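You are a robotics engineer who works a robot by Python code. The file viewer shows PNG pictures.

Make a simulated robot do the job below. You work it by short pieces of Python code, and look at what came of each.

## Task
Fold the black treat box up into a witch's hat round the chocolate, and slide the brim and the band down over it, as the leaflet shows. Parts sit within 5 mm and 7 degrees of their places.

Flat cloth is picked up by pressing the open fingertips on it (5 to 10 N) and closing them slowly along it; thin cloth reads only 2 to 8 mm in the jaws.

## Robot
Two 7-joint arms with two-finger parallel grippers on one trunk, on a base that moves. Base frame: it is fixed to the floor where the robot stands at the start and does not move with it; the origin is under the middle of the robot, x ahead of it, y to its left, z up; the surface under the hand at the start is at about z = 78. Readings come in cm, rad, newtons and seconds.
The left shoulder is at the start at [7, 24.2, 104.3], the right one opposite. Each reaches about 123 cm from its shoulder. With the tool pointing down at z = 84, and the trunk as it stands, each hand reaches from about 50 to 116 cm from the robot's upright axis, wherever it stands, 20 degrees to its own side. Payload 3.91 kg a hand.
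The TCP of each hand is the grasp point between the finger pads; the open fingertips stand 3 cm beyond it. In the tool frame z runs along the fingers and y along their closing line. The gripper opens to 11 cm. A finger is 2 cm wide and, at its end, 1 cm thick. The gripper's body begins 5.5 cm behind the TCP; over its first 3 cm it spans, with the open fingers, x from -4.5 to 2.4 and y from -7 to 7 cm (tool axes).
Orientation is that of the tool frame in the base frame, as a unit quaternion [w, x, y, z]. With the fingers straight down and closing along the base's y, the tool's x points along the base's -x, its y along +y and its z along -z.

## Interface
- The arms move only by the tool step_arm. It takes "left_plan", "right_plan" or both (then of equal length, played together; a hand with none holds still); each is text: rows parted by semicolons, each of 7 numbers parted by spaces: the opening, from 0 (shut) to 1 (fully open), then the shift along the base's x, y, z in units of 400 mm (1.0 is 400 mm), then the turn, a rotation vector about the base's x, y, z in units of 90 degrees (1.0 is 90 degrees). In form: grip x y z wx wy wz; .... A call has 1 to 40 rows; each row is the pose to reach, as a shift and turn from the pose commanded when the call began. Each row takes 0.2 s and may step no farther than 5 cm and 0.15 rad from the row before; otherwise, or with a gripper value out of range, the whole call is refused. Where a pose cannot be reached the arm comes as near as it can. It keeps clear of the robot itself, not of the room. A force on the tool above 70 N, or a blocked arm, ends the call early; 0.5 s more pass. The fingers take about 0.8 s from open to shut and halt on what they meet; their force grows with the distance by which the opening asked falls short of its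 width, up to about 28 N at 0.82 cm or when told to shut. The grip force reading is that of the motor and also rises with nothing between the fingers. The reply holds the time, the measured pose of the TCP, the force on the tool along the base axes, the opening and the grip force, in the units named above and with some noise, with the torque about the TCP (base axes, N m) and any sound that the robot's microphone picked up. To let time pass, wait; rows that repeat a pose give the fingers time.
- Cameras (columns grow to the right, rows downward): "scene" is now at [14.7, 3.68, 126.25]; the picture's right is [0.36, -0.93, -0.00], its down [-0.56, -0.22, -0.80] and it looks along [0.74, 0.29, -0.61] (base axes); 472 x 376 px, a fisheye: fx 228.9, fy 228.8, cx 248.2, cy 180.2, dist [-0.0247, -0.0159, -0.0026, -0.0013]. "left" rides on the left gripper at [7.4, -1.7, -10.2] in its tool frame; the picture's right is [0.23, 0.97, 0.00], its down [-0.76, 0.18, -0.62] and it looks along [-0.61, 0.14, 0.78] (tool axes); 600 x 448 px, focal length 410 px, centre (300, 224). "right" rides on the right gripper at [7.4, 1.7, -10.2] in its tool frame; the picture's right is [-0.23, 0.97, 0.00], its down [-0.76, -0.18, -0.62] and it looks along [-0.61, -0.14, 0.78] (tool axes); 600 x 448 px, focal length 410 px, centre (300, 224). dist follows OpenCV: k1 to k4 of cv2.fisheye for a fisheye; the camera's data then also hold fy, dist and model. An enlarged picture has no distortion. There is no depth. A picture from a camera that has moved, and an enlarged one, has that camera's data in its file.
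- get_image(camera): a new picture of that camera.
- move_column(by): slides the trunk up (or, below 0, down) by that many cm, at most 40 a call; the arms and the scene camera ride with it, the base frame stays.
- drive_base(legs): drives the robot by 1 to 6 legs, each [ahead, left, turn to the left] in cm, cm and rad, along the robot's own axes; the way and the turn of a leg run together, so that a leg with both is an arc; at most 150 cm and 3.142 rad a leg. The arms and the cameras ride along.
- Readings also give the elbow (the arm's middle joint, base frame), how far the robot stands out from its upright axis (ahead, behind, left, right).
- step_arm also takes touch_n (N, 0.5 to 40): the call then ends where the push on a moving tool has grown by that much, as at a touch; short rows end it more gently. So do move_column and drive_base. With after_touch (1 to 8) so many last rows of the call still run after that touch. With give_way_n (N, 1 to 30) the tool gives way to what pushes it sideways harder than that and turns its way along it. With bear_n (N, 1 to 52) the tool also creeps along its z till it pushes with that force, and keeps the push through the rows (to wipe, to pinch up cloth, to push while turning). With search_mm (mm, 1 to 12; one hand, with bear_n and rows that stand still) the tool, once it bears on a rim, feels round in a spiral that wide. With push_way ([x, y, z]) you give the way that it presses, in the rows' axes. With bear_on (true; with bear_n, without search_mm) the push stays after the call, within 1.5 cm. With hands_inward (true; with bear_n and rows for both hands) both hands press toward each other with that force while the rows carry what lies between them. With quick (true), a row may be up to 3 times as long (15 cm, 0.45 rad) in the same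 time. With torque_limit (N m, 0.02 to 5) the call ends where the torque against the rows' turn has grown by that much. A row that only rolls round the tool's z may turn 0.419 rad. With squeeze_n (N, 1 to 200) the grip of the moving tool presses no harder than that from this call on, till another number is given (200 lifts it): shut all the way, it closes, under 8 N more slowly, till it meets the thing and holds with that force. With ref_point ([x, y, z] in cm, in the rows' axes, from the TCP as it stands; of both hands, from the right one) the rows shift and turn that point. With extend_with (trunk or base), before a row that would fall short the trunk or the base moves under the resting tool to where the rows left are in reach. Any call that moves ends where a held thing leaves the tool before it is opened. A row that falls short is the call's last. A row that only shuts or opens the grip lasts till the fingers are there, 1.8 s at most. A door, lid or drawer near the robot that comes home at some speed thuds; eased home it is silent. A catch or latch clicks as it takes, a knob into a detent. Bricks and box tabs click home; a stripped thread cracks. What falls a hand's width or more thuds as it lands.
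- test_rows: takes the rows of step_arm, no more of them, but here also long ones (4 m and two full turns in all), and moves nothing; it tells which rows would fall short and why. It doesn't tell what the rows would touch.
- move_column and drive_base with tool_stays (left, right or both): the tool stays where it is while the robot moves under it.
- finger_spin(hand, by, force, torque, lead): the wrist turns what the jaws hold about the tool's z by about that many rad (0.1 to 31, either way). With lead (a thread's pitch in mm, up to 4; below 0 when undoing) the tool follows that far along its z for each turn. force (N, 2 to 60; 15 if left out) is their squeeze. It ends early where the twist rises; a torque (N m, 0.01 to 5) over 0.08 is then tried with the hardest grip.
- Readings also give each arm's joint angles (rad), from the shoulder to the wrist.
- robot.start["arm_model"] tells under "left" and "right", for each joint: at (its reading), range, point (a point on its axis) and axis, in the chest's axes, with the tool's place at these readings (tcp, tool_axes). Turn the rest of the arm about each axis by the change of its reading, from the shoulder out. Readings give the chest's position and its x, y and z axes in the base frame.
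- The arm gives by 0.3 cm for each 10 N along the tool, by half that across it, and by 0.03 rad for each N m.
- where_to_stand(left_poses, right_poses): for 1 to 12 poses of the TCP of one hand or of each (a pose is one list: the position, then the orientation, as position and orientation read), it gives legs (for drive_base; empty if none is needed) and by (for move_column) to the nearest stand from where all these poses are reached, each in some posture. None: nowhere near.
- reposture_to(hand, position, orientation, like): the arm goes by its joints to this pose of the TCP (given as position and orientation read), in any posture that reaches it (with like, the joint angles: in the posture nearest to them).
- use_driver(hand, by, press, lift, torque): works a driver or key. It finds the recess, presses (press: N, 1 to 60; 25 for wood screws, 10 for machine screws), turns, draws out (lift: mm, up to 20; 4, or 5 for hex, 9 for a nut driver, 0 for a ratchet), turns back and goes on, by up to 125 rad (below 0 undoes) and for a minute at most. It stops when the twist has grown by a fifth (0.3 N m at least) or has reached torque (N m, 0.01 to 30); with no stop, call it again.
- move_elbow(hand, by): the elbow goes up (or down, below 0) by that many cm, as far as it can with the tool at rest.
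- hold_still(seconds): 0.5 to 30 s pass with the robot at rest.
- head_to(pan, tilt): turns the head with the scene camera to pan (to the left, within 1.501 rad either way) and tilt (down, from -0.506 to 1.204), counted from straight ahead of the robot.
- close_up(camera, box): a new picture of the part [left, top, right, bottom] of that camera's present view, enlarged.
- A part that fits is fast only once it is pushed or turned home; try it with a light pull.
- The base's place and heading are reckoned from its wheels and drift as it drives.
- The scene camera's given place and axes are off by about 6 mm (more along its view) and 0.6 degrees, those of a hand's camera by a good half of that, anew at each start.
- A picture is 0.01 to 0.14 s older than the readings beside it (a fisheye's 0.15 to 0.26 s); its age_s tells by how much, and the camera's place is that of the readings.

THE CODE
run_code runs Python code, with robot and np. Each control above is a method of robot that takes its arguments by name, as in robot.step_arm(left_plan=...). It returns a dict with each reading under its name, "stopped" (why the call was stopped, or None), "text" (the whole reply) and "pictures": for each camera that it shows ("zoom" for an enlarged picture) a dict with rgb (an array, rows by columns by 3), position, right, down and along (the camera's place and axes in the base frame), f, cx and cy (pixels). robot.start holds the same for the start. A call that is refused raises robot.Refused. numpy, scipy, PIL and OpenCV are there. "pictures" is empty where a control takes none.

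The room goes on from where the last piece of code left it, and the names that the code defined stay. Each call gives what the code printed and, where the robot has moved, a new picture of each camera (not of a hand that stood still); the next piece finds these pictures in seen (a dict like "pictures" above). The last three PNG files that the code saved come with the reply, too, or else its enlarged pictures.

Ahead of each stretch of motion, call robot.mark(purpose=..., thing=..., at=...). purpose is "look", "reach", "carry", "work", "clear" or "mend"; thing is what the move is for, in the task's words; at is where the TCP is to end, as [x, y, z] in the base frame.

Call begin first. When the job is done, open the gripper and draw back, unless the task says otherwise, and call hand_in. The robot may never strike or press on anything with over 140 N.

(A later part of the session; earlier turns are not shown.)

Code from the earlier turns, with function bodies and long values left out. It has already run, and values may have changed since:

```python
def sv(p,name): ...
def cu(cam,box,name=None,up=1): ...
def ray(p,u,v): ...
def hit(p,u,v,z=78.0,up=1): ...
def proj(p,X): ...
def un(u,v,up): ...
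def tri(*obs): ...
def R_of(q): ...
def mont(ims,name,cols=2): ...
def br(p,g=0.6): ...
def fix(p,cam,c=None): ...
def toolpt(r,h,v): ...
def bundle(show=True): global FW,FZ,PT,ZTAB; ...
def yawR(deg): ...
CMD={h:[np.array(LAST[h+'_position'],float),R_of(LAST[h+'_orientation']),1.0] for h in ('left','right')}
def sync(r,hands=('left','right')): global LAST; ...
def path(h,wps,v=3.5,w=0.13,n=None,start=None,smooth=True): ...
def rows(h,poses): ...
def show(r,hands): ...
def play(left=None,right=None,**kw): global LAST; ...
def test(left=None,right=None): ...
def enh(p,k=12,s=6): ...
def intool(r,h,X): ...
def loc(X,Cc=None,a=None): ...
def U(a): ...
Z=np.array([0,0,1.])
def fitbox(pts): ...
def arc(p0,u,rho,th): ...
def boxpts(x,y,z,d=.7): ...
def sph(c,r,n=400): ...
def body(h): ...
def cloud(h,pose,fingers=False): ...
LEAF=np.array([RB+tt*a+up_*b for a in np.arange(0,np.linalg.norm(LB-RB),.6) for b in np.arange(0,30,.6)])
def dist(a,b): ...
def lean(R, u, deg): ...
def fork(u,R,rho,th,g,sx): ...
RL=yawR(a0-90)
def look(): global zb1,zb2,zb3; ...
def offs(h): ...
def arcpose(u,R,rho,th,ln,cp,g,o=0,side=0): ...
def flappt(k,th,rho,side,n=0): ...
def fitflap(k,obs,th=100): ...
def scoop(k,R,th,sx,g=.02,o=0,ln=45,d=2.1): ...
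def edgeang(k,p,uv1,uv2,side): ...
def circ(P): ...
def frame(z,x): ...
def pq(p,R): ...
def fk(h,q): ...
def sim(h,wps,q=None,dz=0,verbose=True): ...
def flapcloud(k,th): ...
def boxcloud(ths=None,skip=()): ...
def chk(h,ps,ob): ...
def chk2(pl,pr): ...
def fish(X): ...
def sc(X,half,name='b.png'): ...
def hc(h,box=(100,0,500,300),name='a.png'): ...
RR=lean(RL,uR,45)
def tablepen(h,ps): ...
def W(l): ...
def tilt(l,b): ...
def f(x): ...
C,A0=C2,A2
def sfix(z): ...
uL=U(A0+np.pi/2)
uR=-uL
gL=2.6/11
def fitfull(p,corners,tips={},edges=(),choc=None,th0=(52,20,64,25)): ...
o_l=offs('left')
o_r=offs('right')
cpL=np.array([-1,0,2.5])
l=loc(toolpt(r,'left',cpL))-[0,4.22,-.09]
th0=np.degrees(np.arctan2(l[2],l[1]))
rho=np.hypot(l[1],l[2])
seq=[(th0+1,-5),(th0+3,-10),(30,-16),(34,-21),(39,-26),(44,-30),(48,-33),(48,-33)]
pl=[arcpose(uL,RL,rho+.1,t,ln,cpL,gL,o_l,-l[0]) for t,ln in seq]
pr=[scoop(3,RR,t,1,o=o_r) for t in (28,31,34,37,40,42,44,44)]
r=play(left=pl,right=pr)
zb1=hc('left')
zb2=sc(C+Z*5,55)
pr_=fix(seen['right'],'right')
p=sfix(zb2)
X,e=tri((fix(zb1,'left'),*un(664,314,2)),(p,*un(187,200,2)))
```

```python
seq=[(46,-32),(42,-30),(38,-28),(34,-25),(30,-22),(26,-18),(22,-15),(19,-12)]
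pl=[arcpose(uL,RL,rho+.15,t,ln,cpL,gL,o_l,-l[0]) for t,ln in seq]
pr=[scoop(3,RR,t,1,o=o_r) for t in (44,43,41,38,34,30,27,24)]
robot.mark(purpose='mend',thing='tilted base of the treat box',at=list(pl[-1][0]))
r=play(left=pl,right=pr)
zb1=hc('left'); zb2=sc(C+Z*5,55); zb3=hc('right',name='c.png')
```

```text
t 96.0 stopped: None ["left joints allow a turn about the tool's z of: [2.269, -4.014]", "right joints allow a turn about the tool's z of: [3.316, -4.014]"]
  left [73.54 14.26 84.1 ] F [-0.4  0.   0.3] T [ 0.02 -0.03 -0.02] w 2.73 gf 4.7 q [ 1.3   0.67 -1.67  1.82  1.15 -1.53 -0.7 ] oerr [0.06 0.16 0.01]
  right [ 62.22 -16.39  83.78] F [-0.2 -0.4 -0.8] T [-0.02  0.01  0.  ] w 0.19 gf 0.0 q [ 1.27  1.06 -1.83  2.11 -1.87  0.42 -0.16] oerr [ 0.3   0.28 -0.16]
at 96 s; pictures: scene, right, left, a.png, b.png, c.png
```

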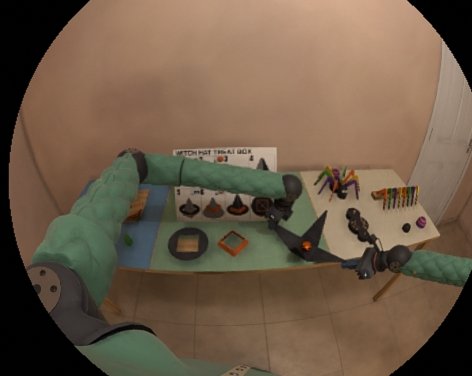

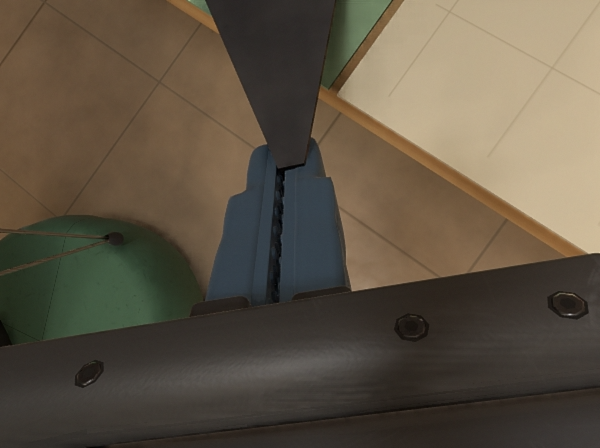

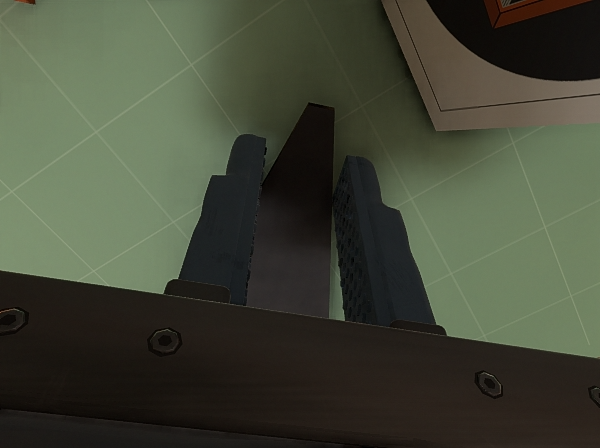

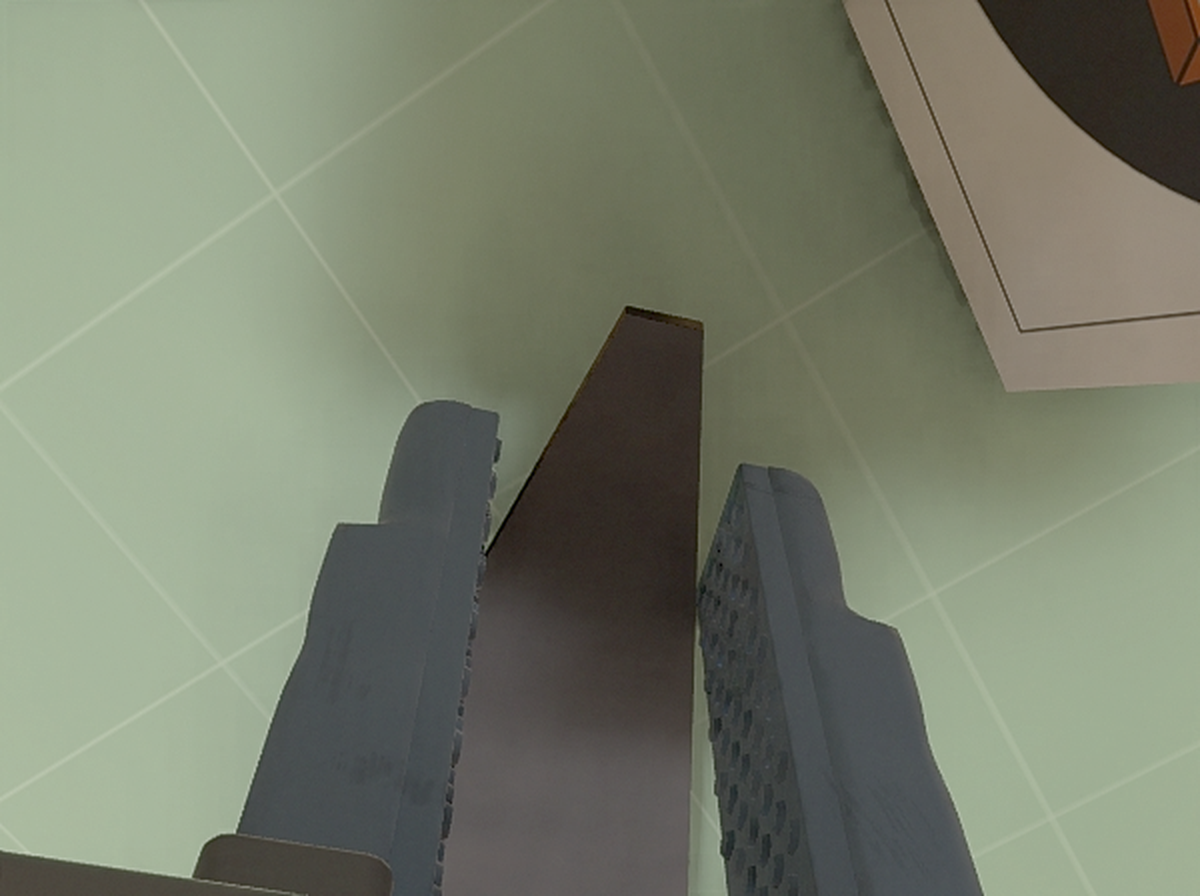

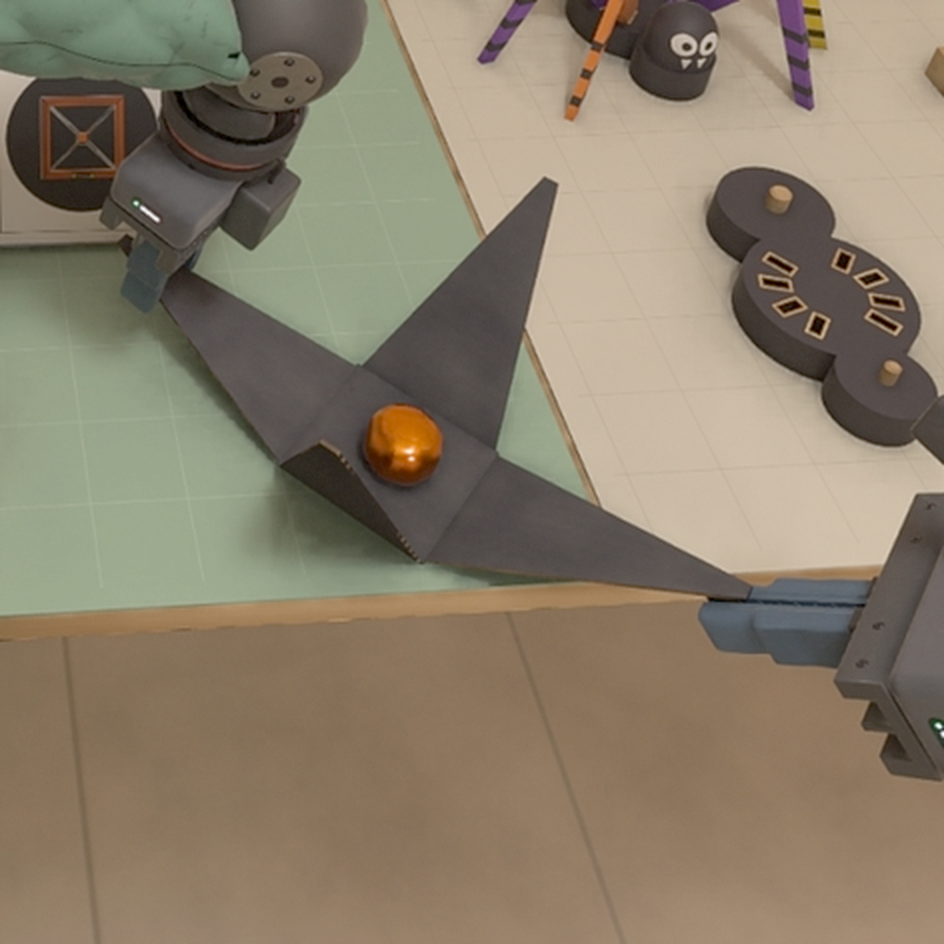

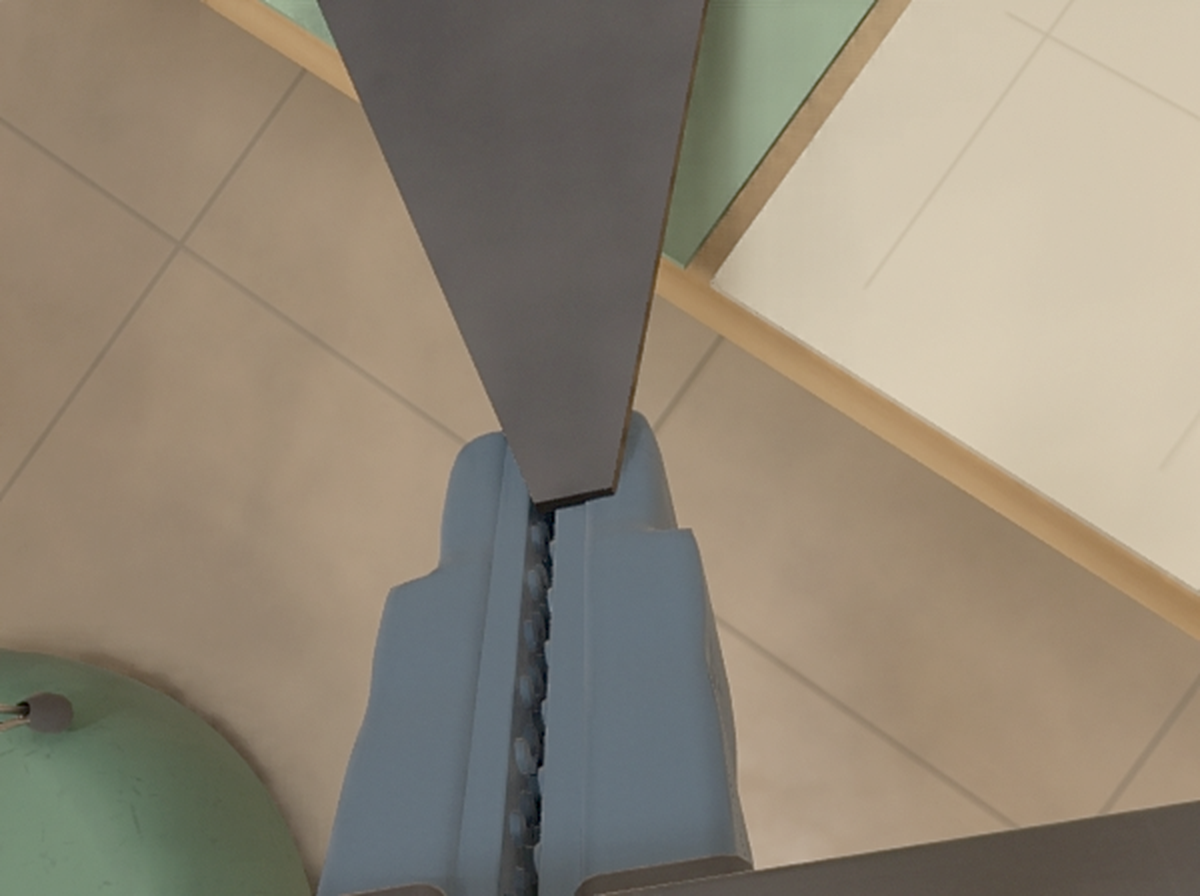

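```python
x=fitfull(sfix(zb2),dict(cFL=(359,364),cFR=(499,453),cNR=(420,562),cNL=(279,464)),{0:(551,181),2:(330,446),3:(750,593),1:(124,240)},[],(403,445))
chx=W([x[0]+x[10],x[1]+x[11],1.58])
RC=lean(RL,uR,40); o_r=offs('right'); pc=chx-RC.apply([-.1,0,2.0])-o_r
p0=CMD['right'][0]
pr=path('right',[(p0+uR*3.2+Z*1.6,RR,.1),(p0+uR*2.6+Z*5.5,RR,.3),(pc+uR*8+Z*5.6,RC,.52),(pc+uR*1.3+Z*1.8,RC,.52),(pc+uR*.3+Z*.6,RC,.52)],v=1.8)
TH=[52,19,64,25]
print(chk('right',pr,boxcloud()),chk2([tuple(CMD['left'])],pr))
robot.mark(purpose='mend',thing='chocolate',at=list(pc))
r=play(right=pr)
zb1=hc('right'); zb2=sc(C+Z*5,55)
```

```text
pos [-0.05 -0.12  0.26] rot [2.88 0.62 0.29] flaps [52.83 13.82 63.61 27.73] choc [ 0.   -0.42] res 1.4940675454184884
[0.6 1.5 2.7 3.4 3.1 2.6 2.8 3.  3.3 3.6 3.7 3.7 2.9 1.9 1.4 0.9] [24.5 25.5 25.6 25.1 23.7 21.9 20.  18.1 16.2 14.3 12.5 11.   9.7  8.4  7.3  6.6]
t 100.4 stopped: None ["right joints allow a turn about the tool's z of: [3.84, -4.363]"]
  right [67.86 -0.69 81.94] F [ 0.1  0.  -0.2] T [-0.06  0.02 -0.01] w 5.78 gf 0.1 q [ 1.25  0.73 -1.78  1.96 -2.08  0.59  0.16] oerr [0.31 0.32 0.  ]
at 100 s; pictures: scene, right, a.png, b.png
```

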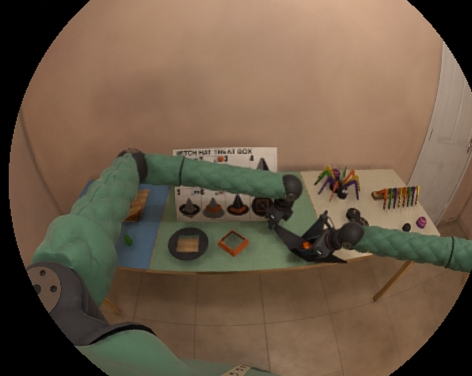

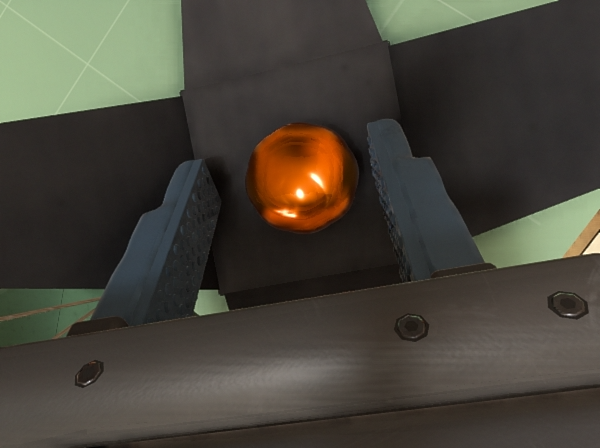

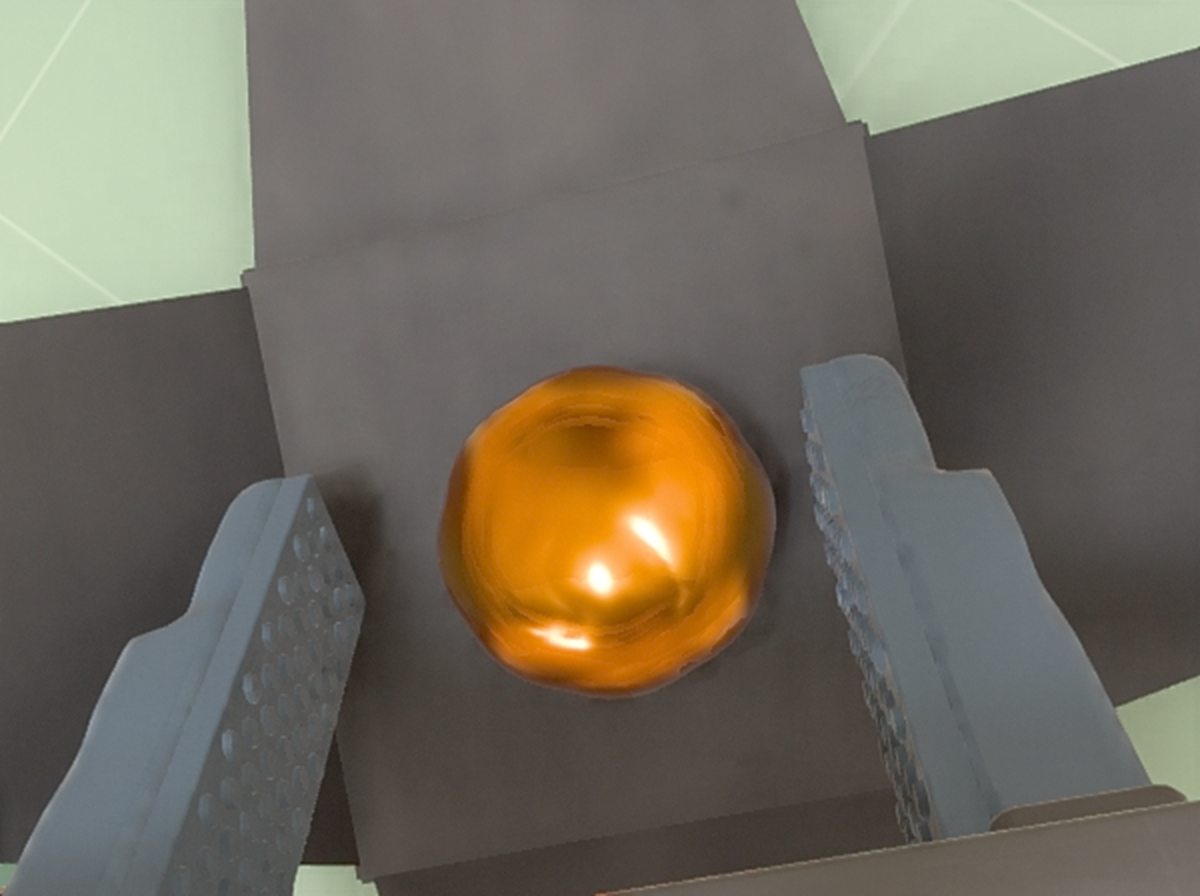

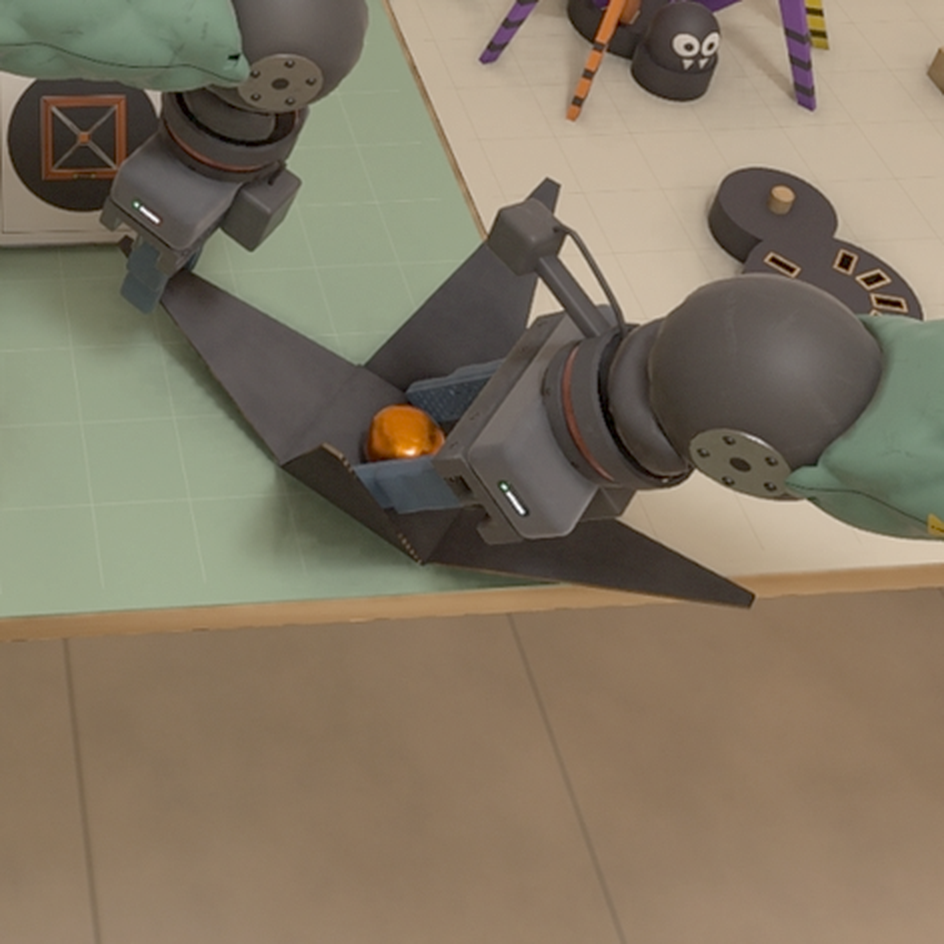

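```python
p=fix(zb1,'right')
C2,A2=fitbox({k:hit(p,*uv,z,2) for k,(uv,z) in dict(cNL=((243,274),78.55),cFL=((866,124),78.55),cNR=((360,880),78.21)).items()})
cc=hit(p,607,532,79.95,2); print(loc(C2),loc(cc,C2,A2),fitflap(3,[(sfix(zb2),un(753,601,2),0)],20))
o_r=offs('right')
ch0=np.r_[cc[:2],79.83]; d=np.r_[(C2-cc)[:2],0]; print(d)
p1=ch0-RC.apply([-.1,0,2.0])-o_r; p2=p1+d
r=play(right=[((p1+CMD['right'][0])/2,RC,.5),(p1,RC,.44),(p1,RC,.44),(p1,RC,0),(p1+Z*.25+d*.3,RC,0),(p2+Z*.25,RC,0),(p2-Z*.05,RC,0),(p2-Z*.05,RC,0)],squeeze_n=16)
zb1=hc('right'); zb2=sc(C+Z*5,55); show(r,['left'])
```

```text
box [68.54  0.92] -19.612247060672363 res 0.0658220894934729
[ 0.   -0.03  0.  ] [ 0.2  -0.45  1.74] (np.float64(23.4), array([-0.18,  0.03]))
[-0.04  0.49  0.  ]
t 103.2 stopped: None ["right joints allow a turn about the tool's z of: [3.84, -4.363]"]
  right [68.12 -0.37 81.41] F [ 0.2  1.2 -0.4] T [-0.02 -0.02  0.  ] w 3.65 gf 14.8 q [ 1.24  0.72 -1.77  1.95 -2.09  0.59  0.16] oerr [0.17 0.09 0.  ]
t 103.2 stopped: None ["right joints allow a turn about the tool's z of: [3.84, -4.363]"]
  left [73.4  14.41 84.15] F [ 0.1 -0.4 -0.1] T [-0.03 -0.02 -0.02] w 2.73 gf 4.0 q [ 1.3   0.67 -1.67  1.83  1.15 -1.53 -0.7 ] oerr [0.06 0.16 0.01]
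at 104 s; pictures: scene, right, a.png, b.png
```

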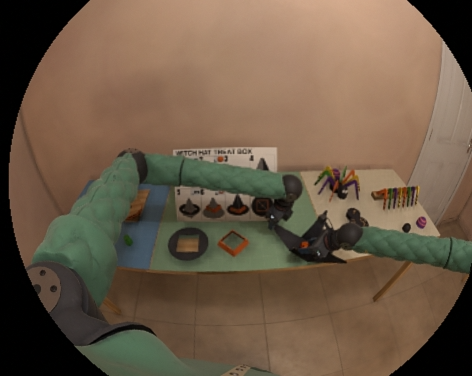

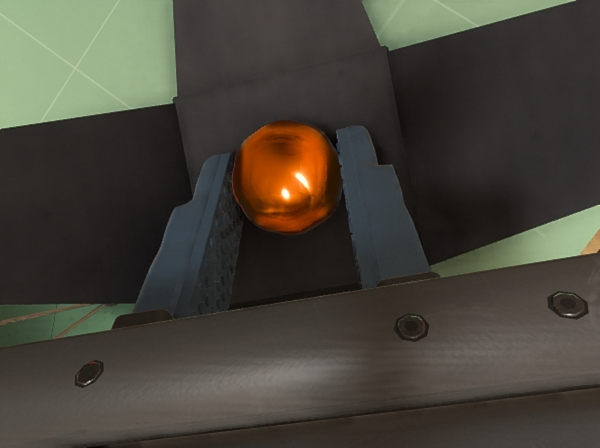

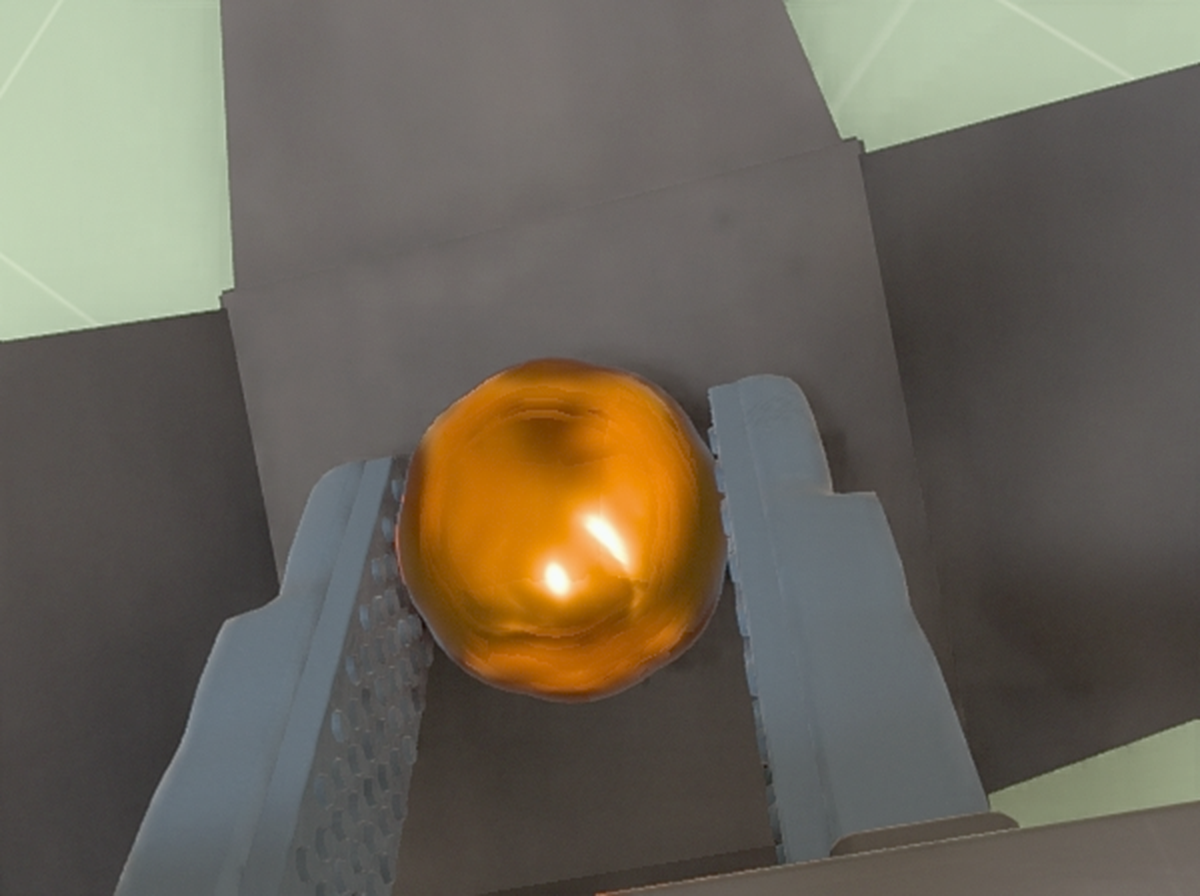

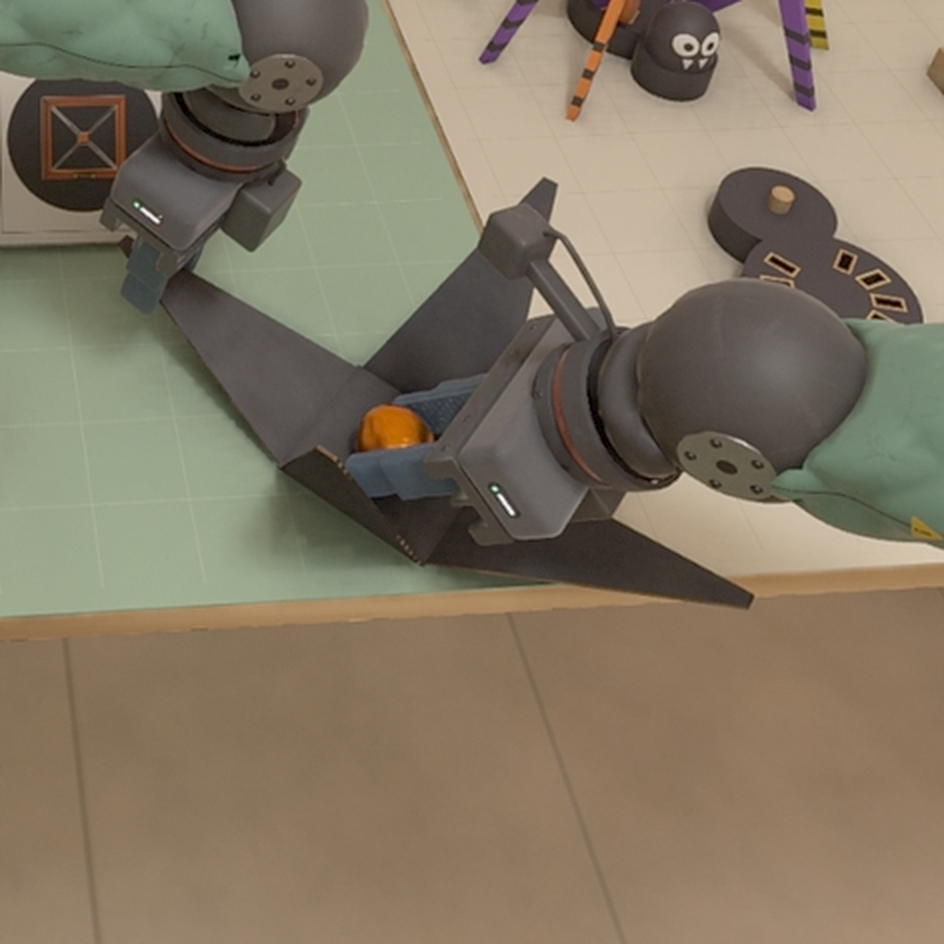

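```python
p=fix(zb1,'right')
C2,A2=fitbox({k:hit(p,*uv,z,2) for k,(uv,z) in dict(cNL=((220,294),78.4),cFL=((862,141),78.4)).items()})
cc=hit(p,562,530,79.85,2); print(loc(C2),loc(cc,C2,A2),loc(hit(p,700,860,78.21,2),C2,A2))
p2=CMD['right'][0]-Z*.1
robot.mark(purpose='work',thing='base of the treat box, to hold it down',at=list(p2-Z*.3))
r=play(right=[(p2,RC,0),(p2,RC,.45),(p2-Z*.15,RC,.45)])
r=play(right=[tuple(CMD['right'])]*3,bear_n=8,push_way=[0,0,-1],bear_on=True); sync(r,['right']); show(r,['left'])
zb1=hc('right'); zb2=sc(C+Z*5,55)
o_l=offs('left'); l=loc(toolpt(r,'left',cpL))-[0,4.22,-.09]; th0=np.degrees(np.arctan2(l[2],l[1])); rho=np.hypot(l[1],l[2]); print(th0,rho,l)
def lf(t,ln,g):
    rel=t+ln
    if rel<=90: return arcpose(uL,RL,rho,t,ln,cpL,g,o_l,-l[0])
    return arcpose(uL,RL,rho-.5-min(.5,(rel-90)*.03),t,ln,np.array([-1,0,3]),g,o_l,-l[0])
seq=[(23,-11,gL),(29,-9,gL),(36,-7,gL),(43,-5,gL),(50,-3,gL),(57,0,gL),(63,3,gL),(69,6,gL),(75,10,gL),(81,14,gL),(87,18,gL),(93,23,.19),(99,28,.15),(105,33,.15),(111,37,.15),(116,40,.15),(119,41,.15),(119,41,.15)]
pl=[lf(*s) for s in seq]
print(chk2(pl,[tuple(CMD['right'])]),chk('left',pl,LEAF),chk('left',pl,boxcloud(skip=(1,))),dist(flapcloud(1,120),cloud('right',CMD['right'],True)),sep='\n')
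test(left=pl)
```

```text
box [68.56  0.89] -19.73476077204167 res 0.011510391753631666
[ 0.04 -0.05  0.  ] [-0.07  0.03  1.64] [ 0.67 -4.11  0.  ]
t 104.5 stopped: None ["right joints allow a turn about the tool's z of: [3.84, -4.189]"]
  right [68.14 -0.4  81.2 ] F [-0.7 -0.8  1.2] T [-0.02 -0.01 -0.02] w 4.91 gf 0.0 q [ 1.24  0.72 -1.77  1.95 -2.09  0.59  0.16] oerr [0.17 0.09 0.  ]
t 105.4 stopped: None ["right joints allow a turn about the tool's z of: [3.84, -4.189]"]
  right [68.04 -0.41 81.14] F [-1.3  0.7  8. ] T [ 0.12 -0.03  0.  ] w 4.91 gf 0.5 q [ 1.24  0.71 -1.77  1.94 -2.09  0.58  0.16] oerr [0.46 0.11 0.02]
t 105.4 stopped: None ["right joints allow a turn about the tool's z of: [3.84, -4.189]"]
  left [73.39 14.43 84.15] F [-0.2  0.2 -1.3] T [ 0.04 -0.01  0.01] w 2.73 gf 3.9 q [ 1.3   0.67 -1.67  1.83  1.15 -1.53 -0.7 ] oerr [0.06 0.16 0.01]
19.31890863288557 10.217996162474739 [-0.08  9.64  3.38]
[7.3 7.5 7.4 7.1 6.6 6.1 5.6 5.1 4.8 4.4 4.  3.9 3.7 3.5 3.1 2.8 2.5 2.5]
[ 5.2  5.9  6.8  7.7  8.6  9.6 10.5 11.4 11.8 11.9 11.5 10.9 10.4  9.8  9.4  9.2  9.1  9.1]
[7.8 8.  8.1 8.1 8.  8.  8.  8.1 7.6 7.  6.5 6.4 6.1 5.4 4.6 3.9 3.6 3.6]
1.8633749432987539
every row is in reach
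at 105 s; pictures: scene, right, a.png, b.png
```

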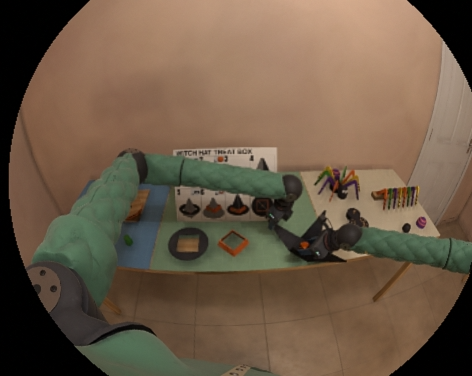

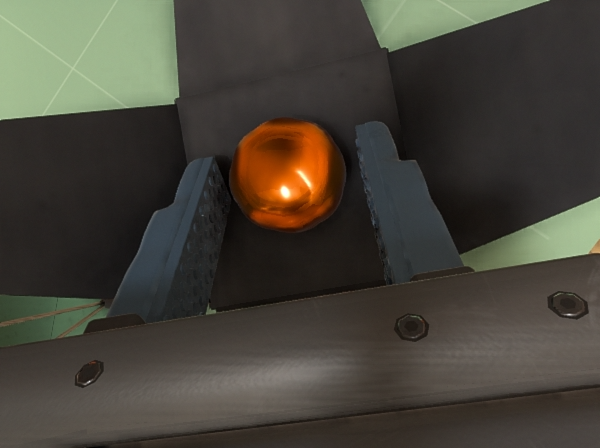

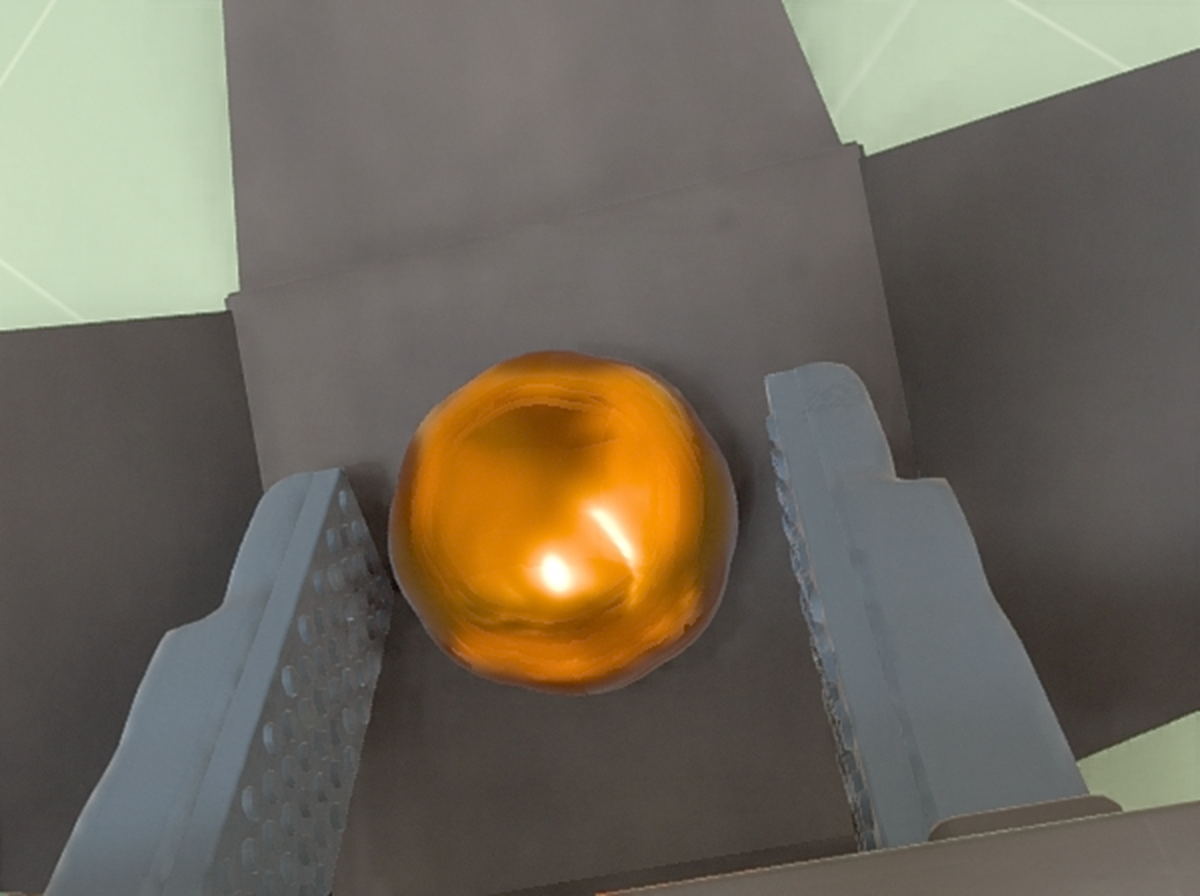

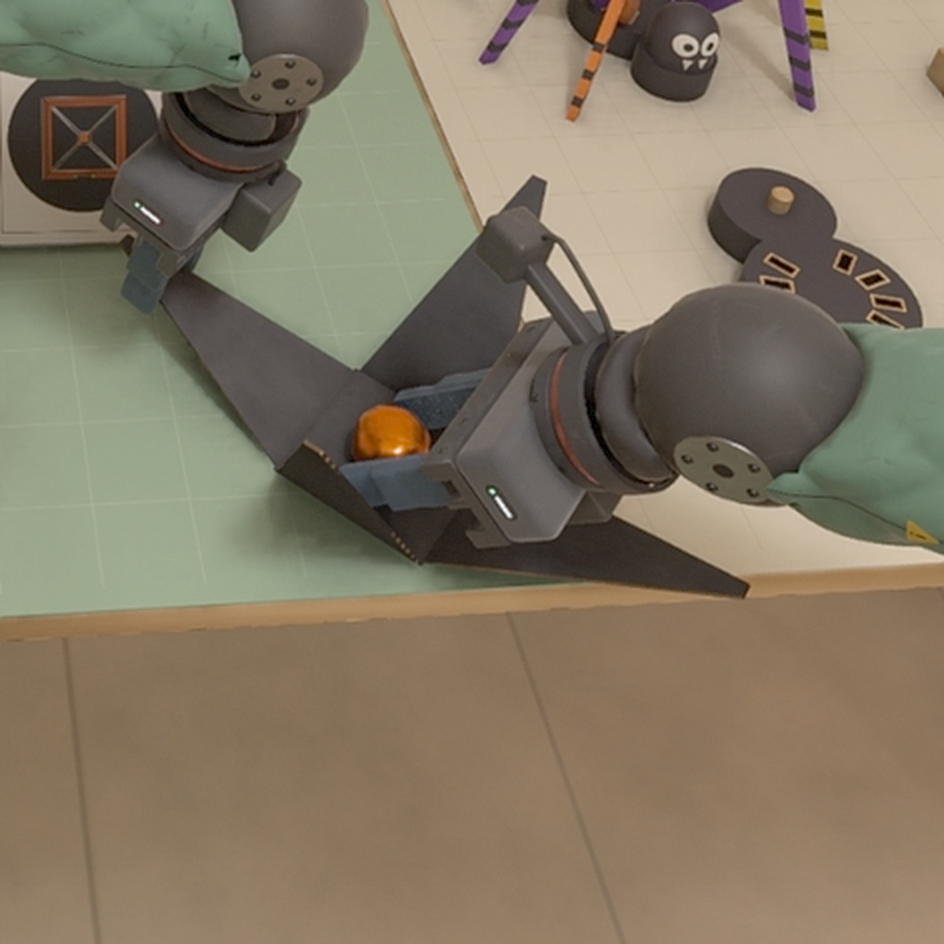

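```python
robot.mark(purpose='work',thing='left flap of the treat box',at=list(pl[-1][0]))
r=play(left=pl); show(r,['right'])
zb1=hc('left'); zb2=sc(C+Z*5,55)
```

```text
t 107.7 stopped: stopped in row 10 (left hand): the held thing left the tool; the commanded pose is now the measured one ["left joints allow a turn about the tool's z of: [2.094, -3.84]", 'stopped in row 10 (left hand): the held thing left the tool; the commanded pose is now the measured one']
  left [71.17  8.07 90.2 ] F [0.2 0.9 1.3] T [ 0.   -0.05  0.05] w 2.55 gf 0.1 q [ 1.25  0.7  -1.49  1.87  1.45 -1.35 -0.78] oerr [26.13 -9.45 -0.07]
t 107.7 stopped: stopped in row 10 (left hand): the held thing left the tool; the commanded pose is now the measured one ["left joints allow a turn about the tool's z of: [2.094, -3.84]", 'stopped in row 10 (left hand): the held thing left the tool; the commanded pose is now the measured one']
  right [68.04 -0.42 81.14] F [-0.6  0.1  7.8] T [ 0.08 -0.01  0.05] w 4.91 gf 0.1 q [ 1.24  0.72 -1.77  1.94 -2.08  0.58  0.15] oerr [-0.15 -0.23  0.  ]
at 108 s; pictures: scene, left, a.png, b.png
```

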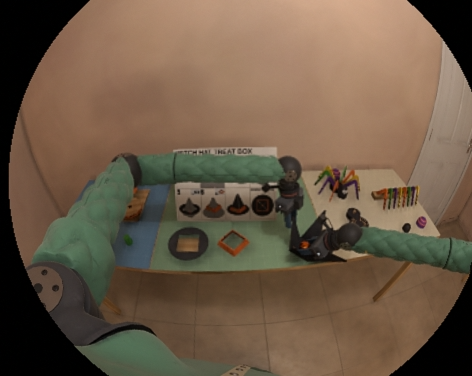

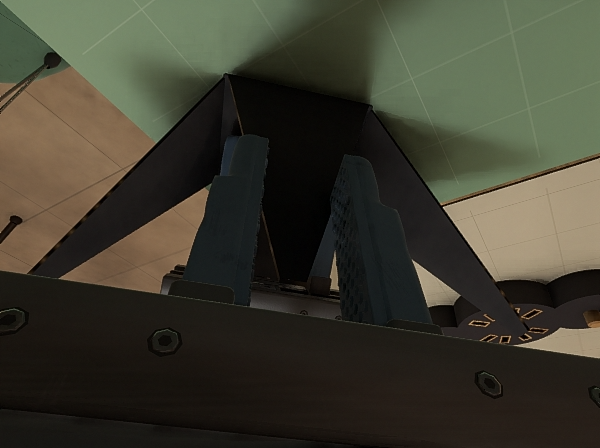

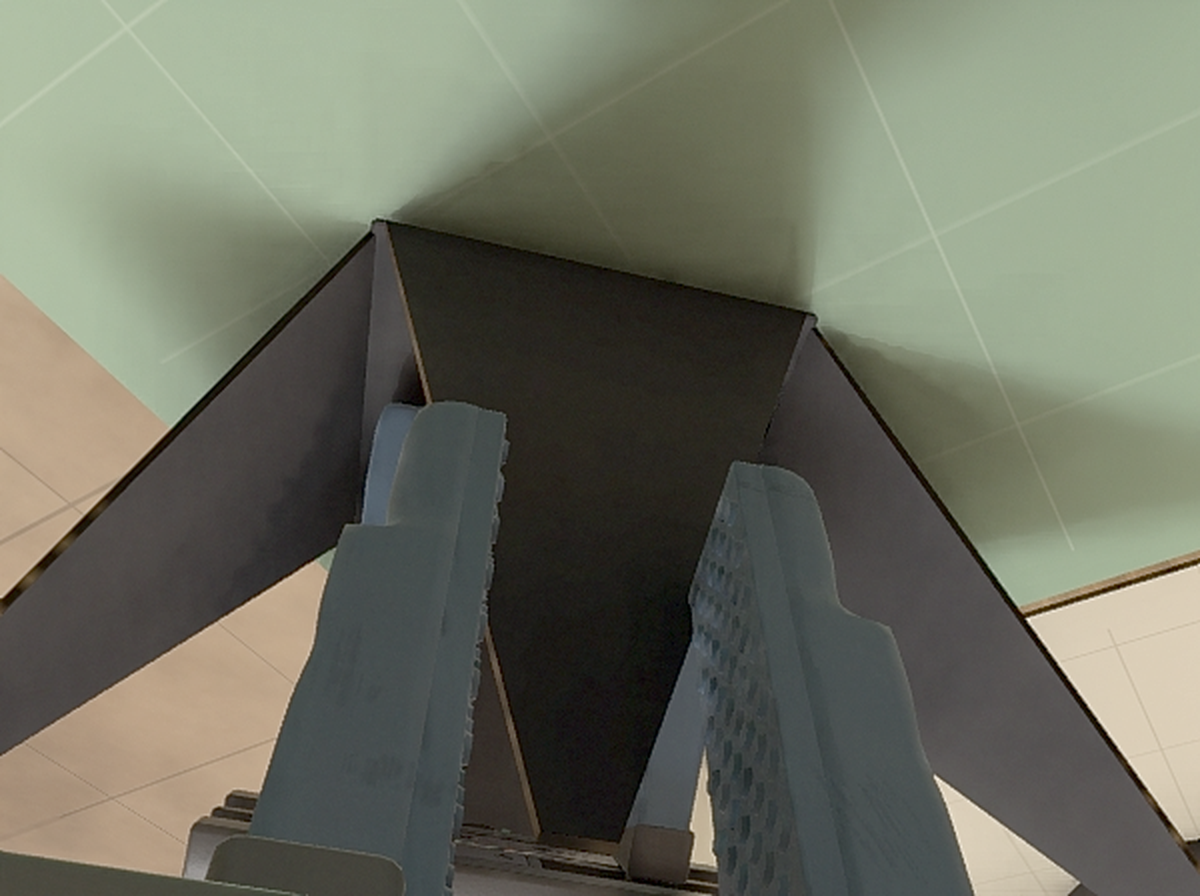

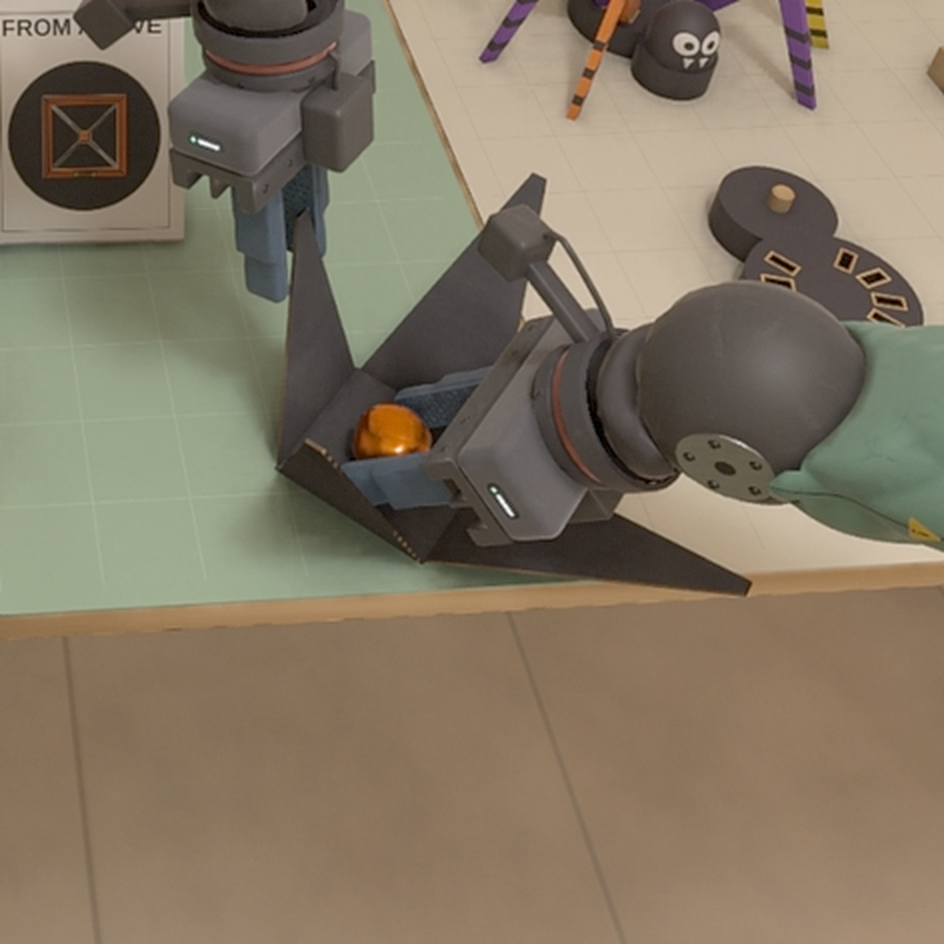

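```python
CMD['left'][2]=gL; o_l=np.zeros(3)
seq=[(83,16,gL),(89,20,.17),(95,25,.15),(101,30,.15),(107,34,.15),(112,37,.15),(116,40,.15),(119,40,.15),(119,40,.15),(119,40,.15)]+[(t,ln,.15) for t,ln in ((114,40),(106,39),(98,38),(90,37),(82,36),(74,35),(66,35),(60,35),(56,35))]
pl=[lf(*s) for s in seq]
print(chk('left',pl,LEAF))
r=play(left=pl); show(r,['right'])
zb1=hc('left'); zb2=sc(C+Z*5,55)
```

```text
[11.5 11.1 10.6 10.1  9.7  9.4  9.1  9.2  9.2  9.2  9.   8.6  8.2  7.7  7.1  6.4  5.5  4.8  4.3]
t 112.7 stopped: None ["left joints allow a turn about the tool's z of: [1.92, -4.189]"]
  left [72.39 12.35 88.08] F [-0.4  0.7  0.2] T [ 0.01 -0.01 -0.01] w 1.68 gf 0.0 q [ 1.09  0.8  -1.34  1.77  1.76 -1.19 -1.1 ] oerr [-0.02  0.02  0.07]
t 112.7 stopped: None ["left joints allow a turn about the tool's z of: [1.92, -4.189]"]
  right [68.06 -0.43 81.14] F [-0.5 -0.7  8. ] T [ 0.07 -0.03  0.01] w 4.91 gf 0.1 q [ 1.24  0.72 -1.77  1.94 -2.08  0.58  0.16] oerr [-0.15 -0.23  0.  ]
at 113 s; pictures: scene, left, a.png, b.png
```

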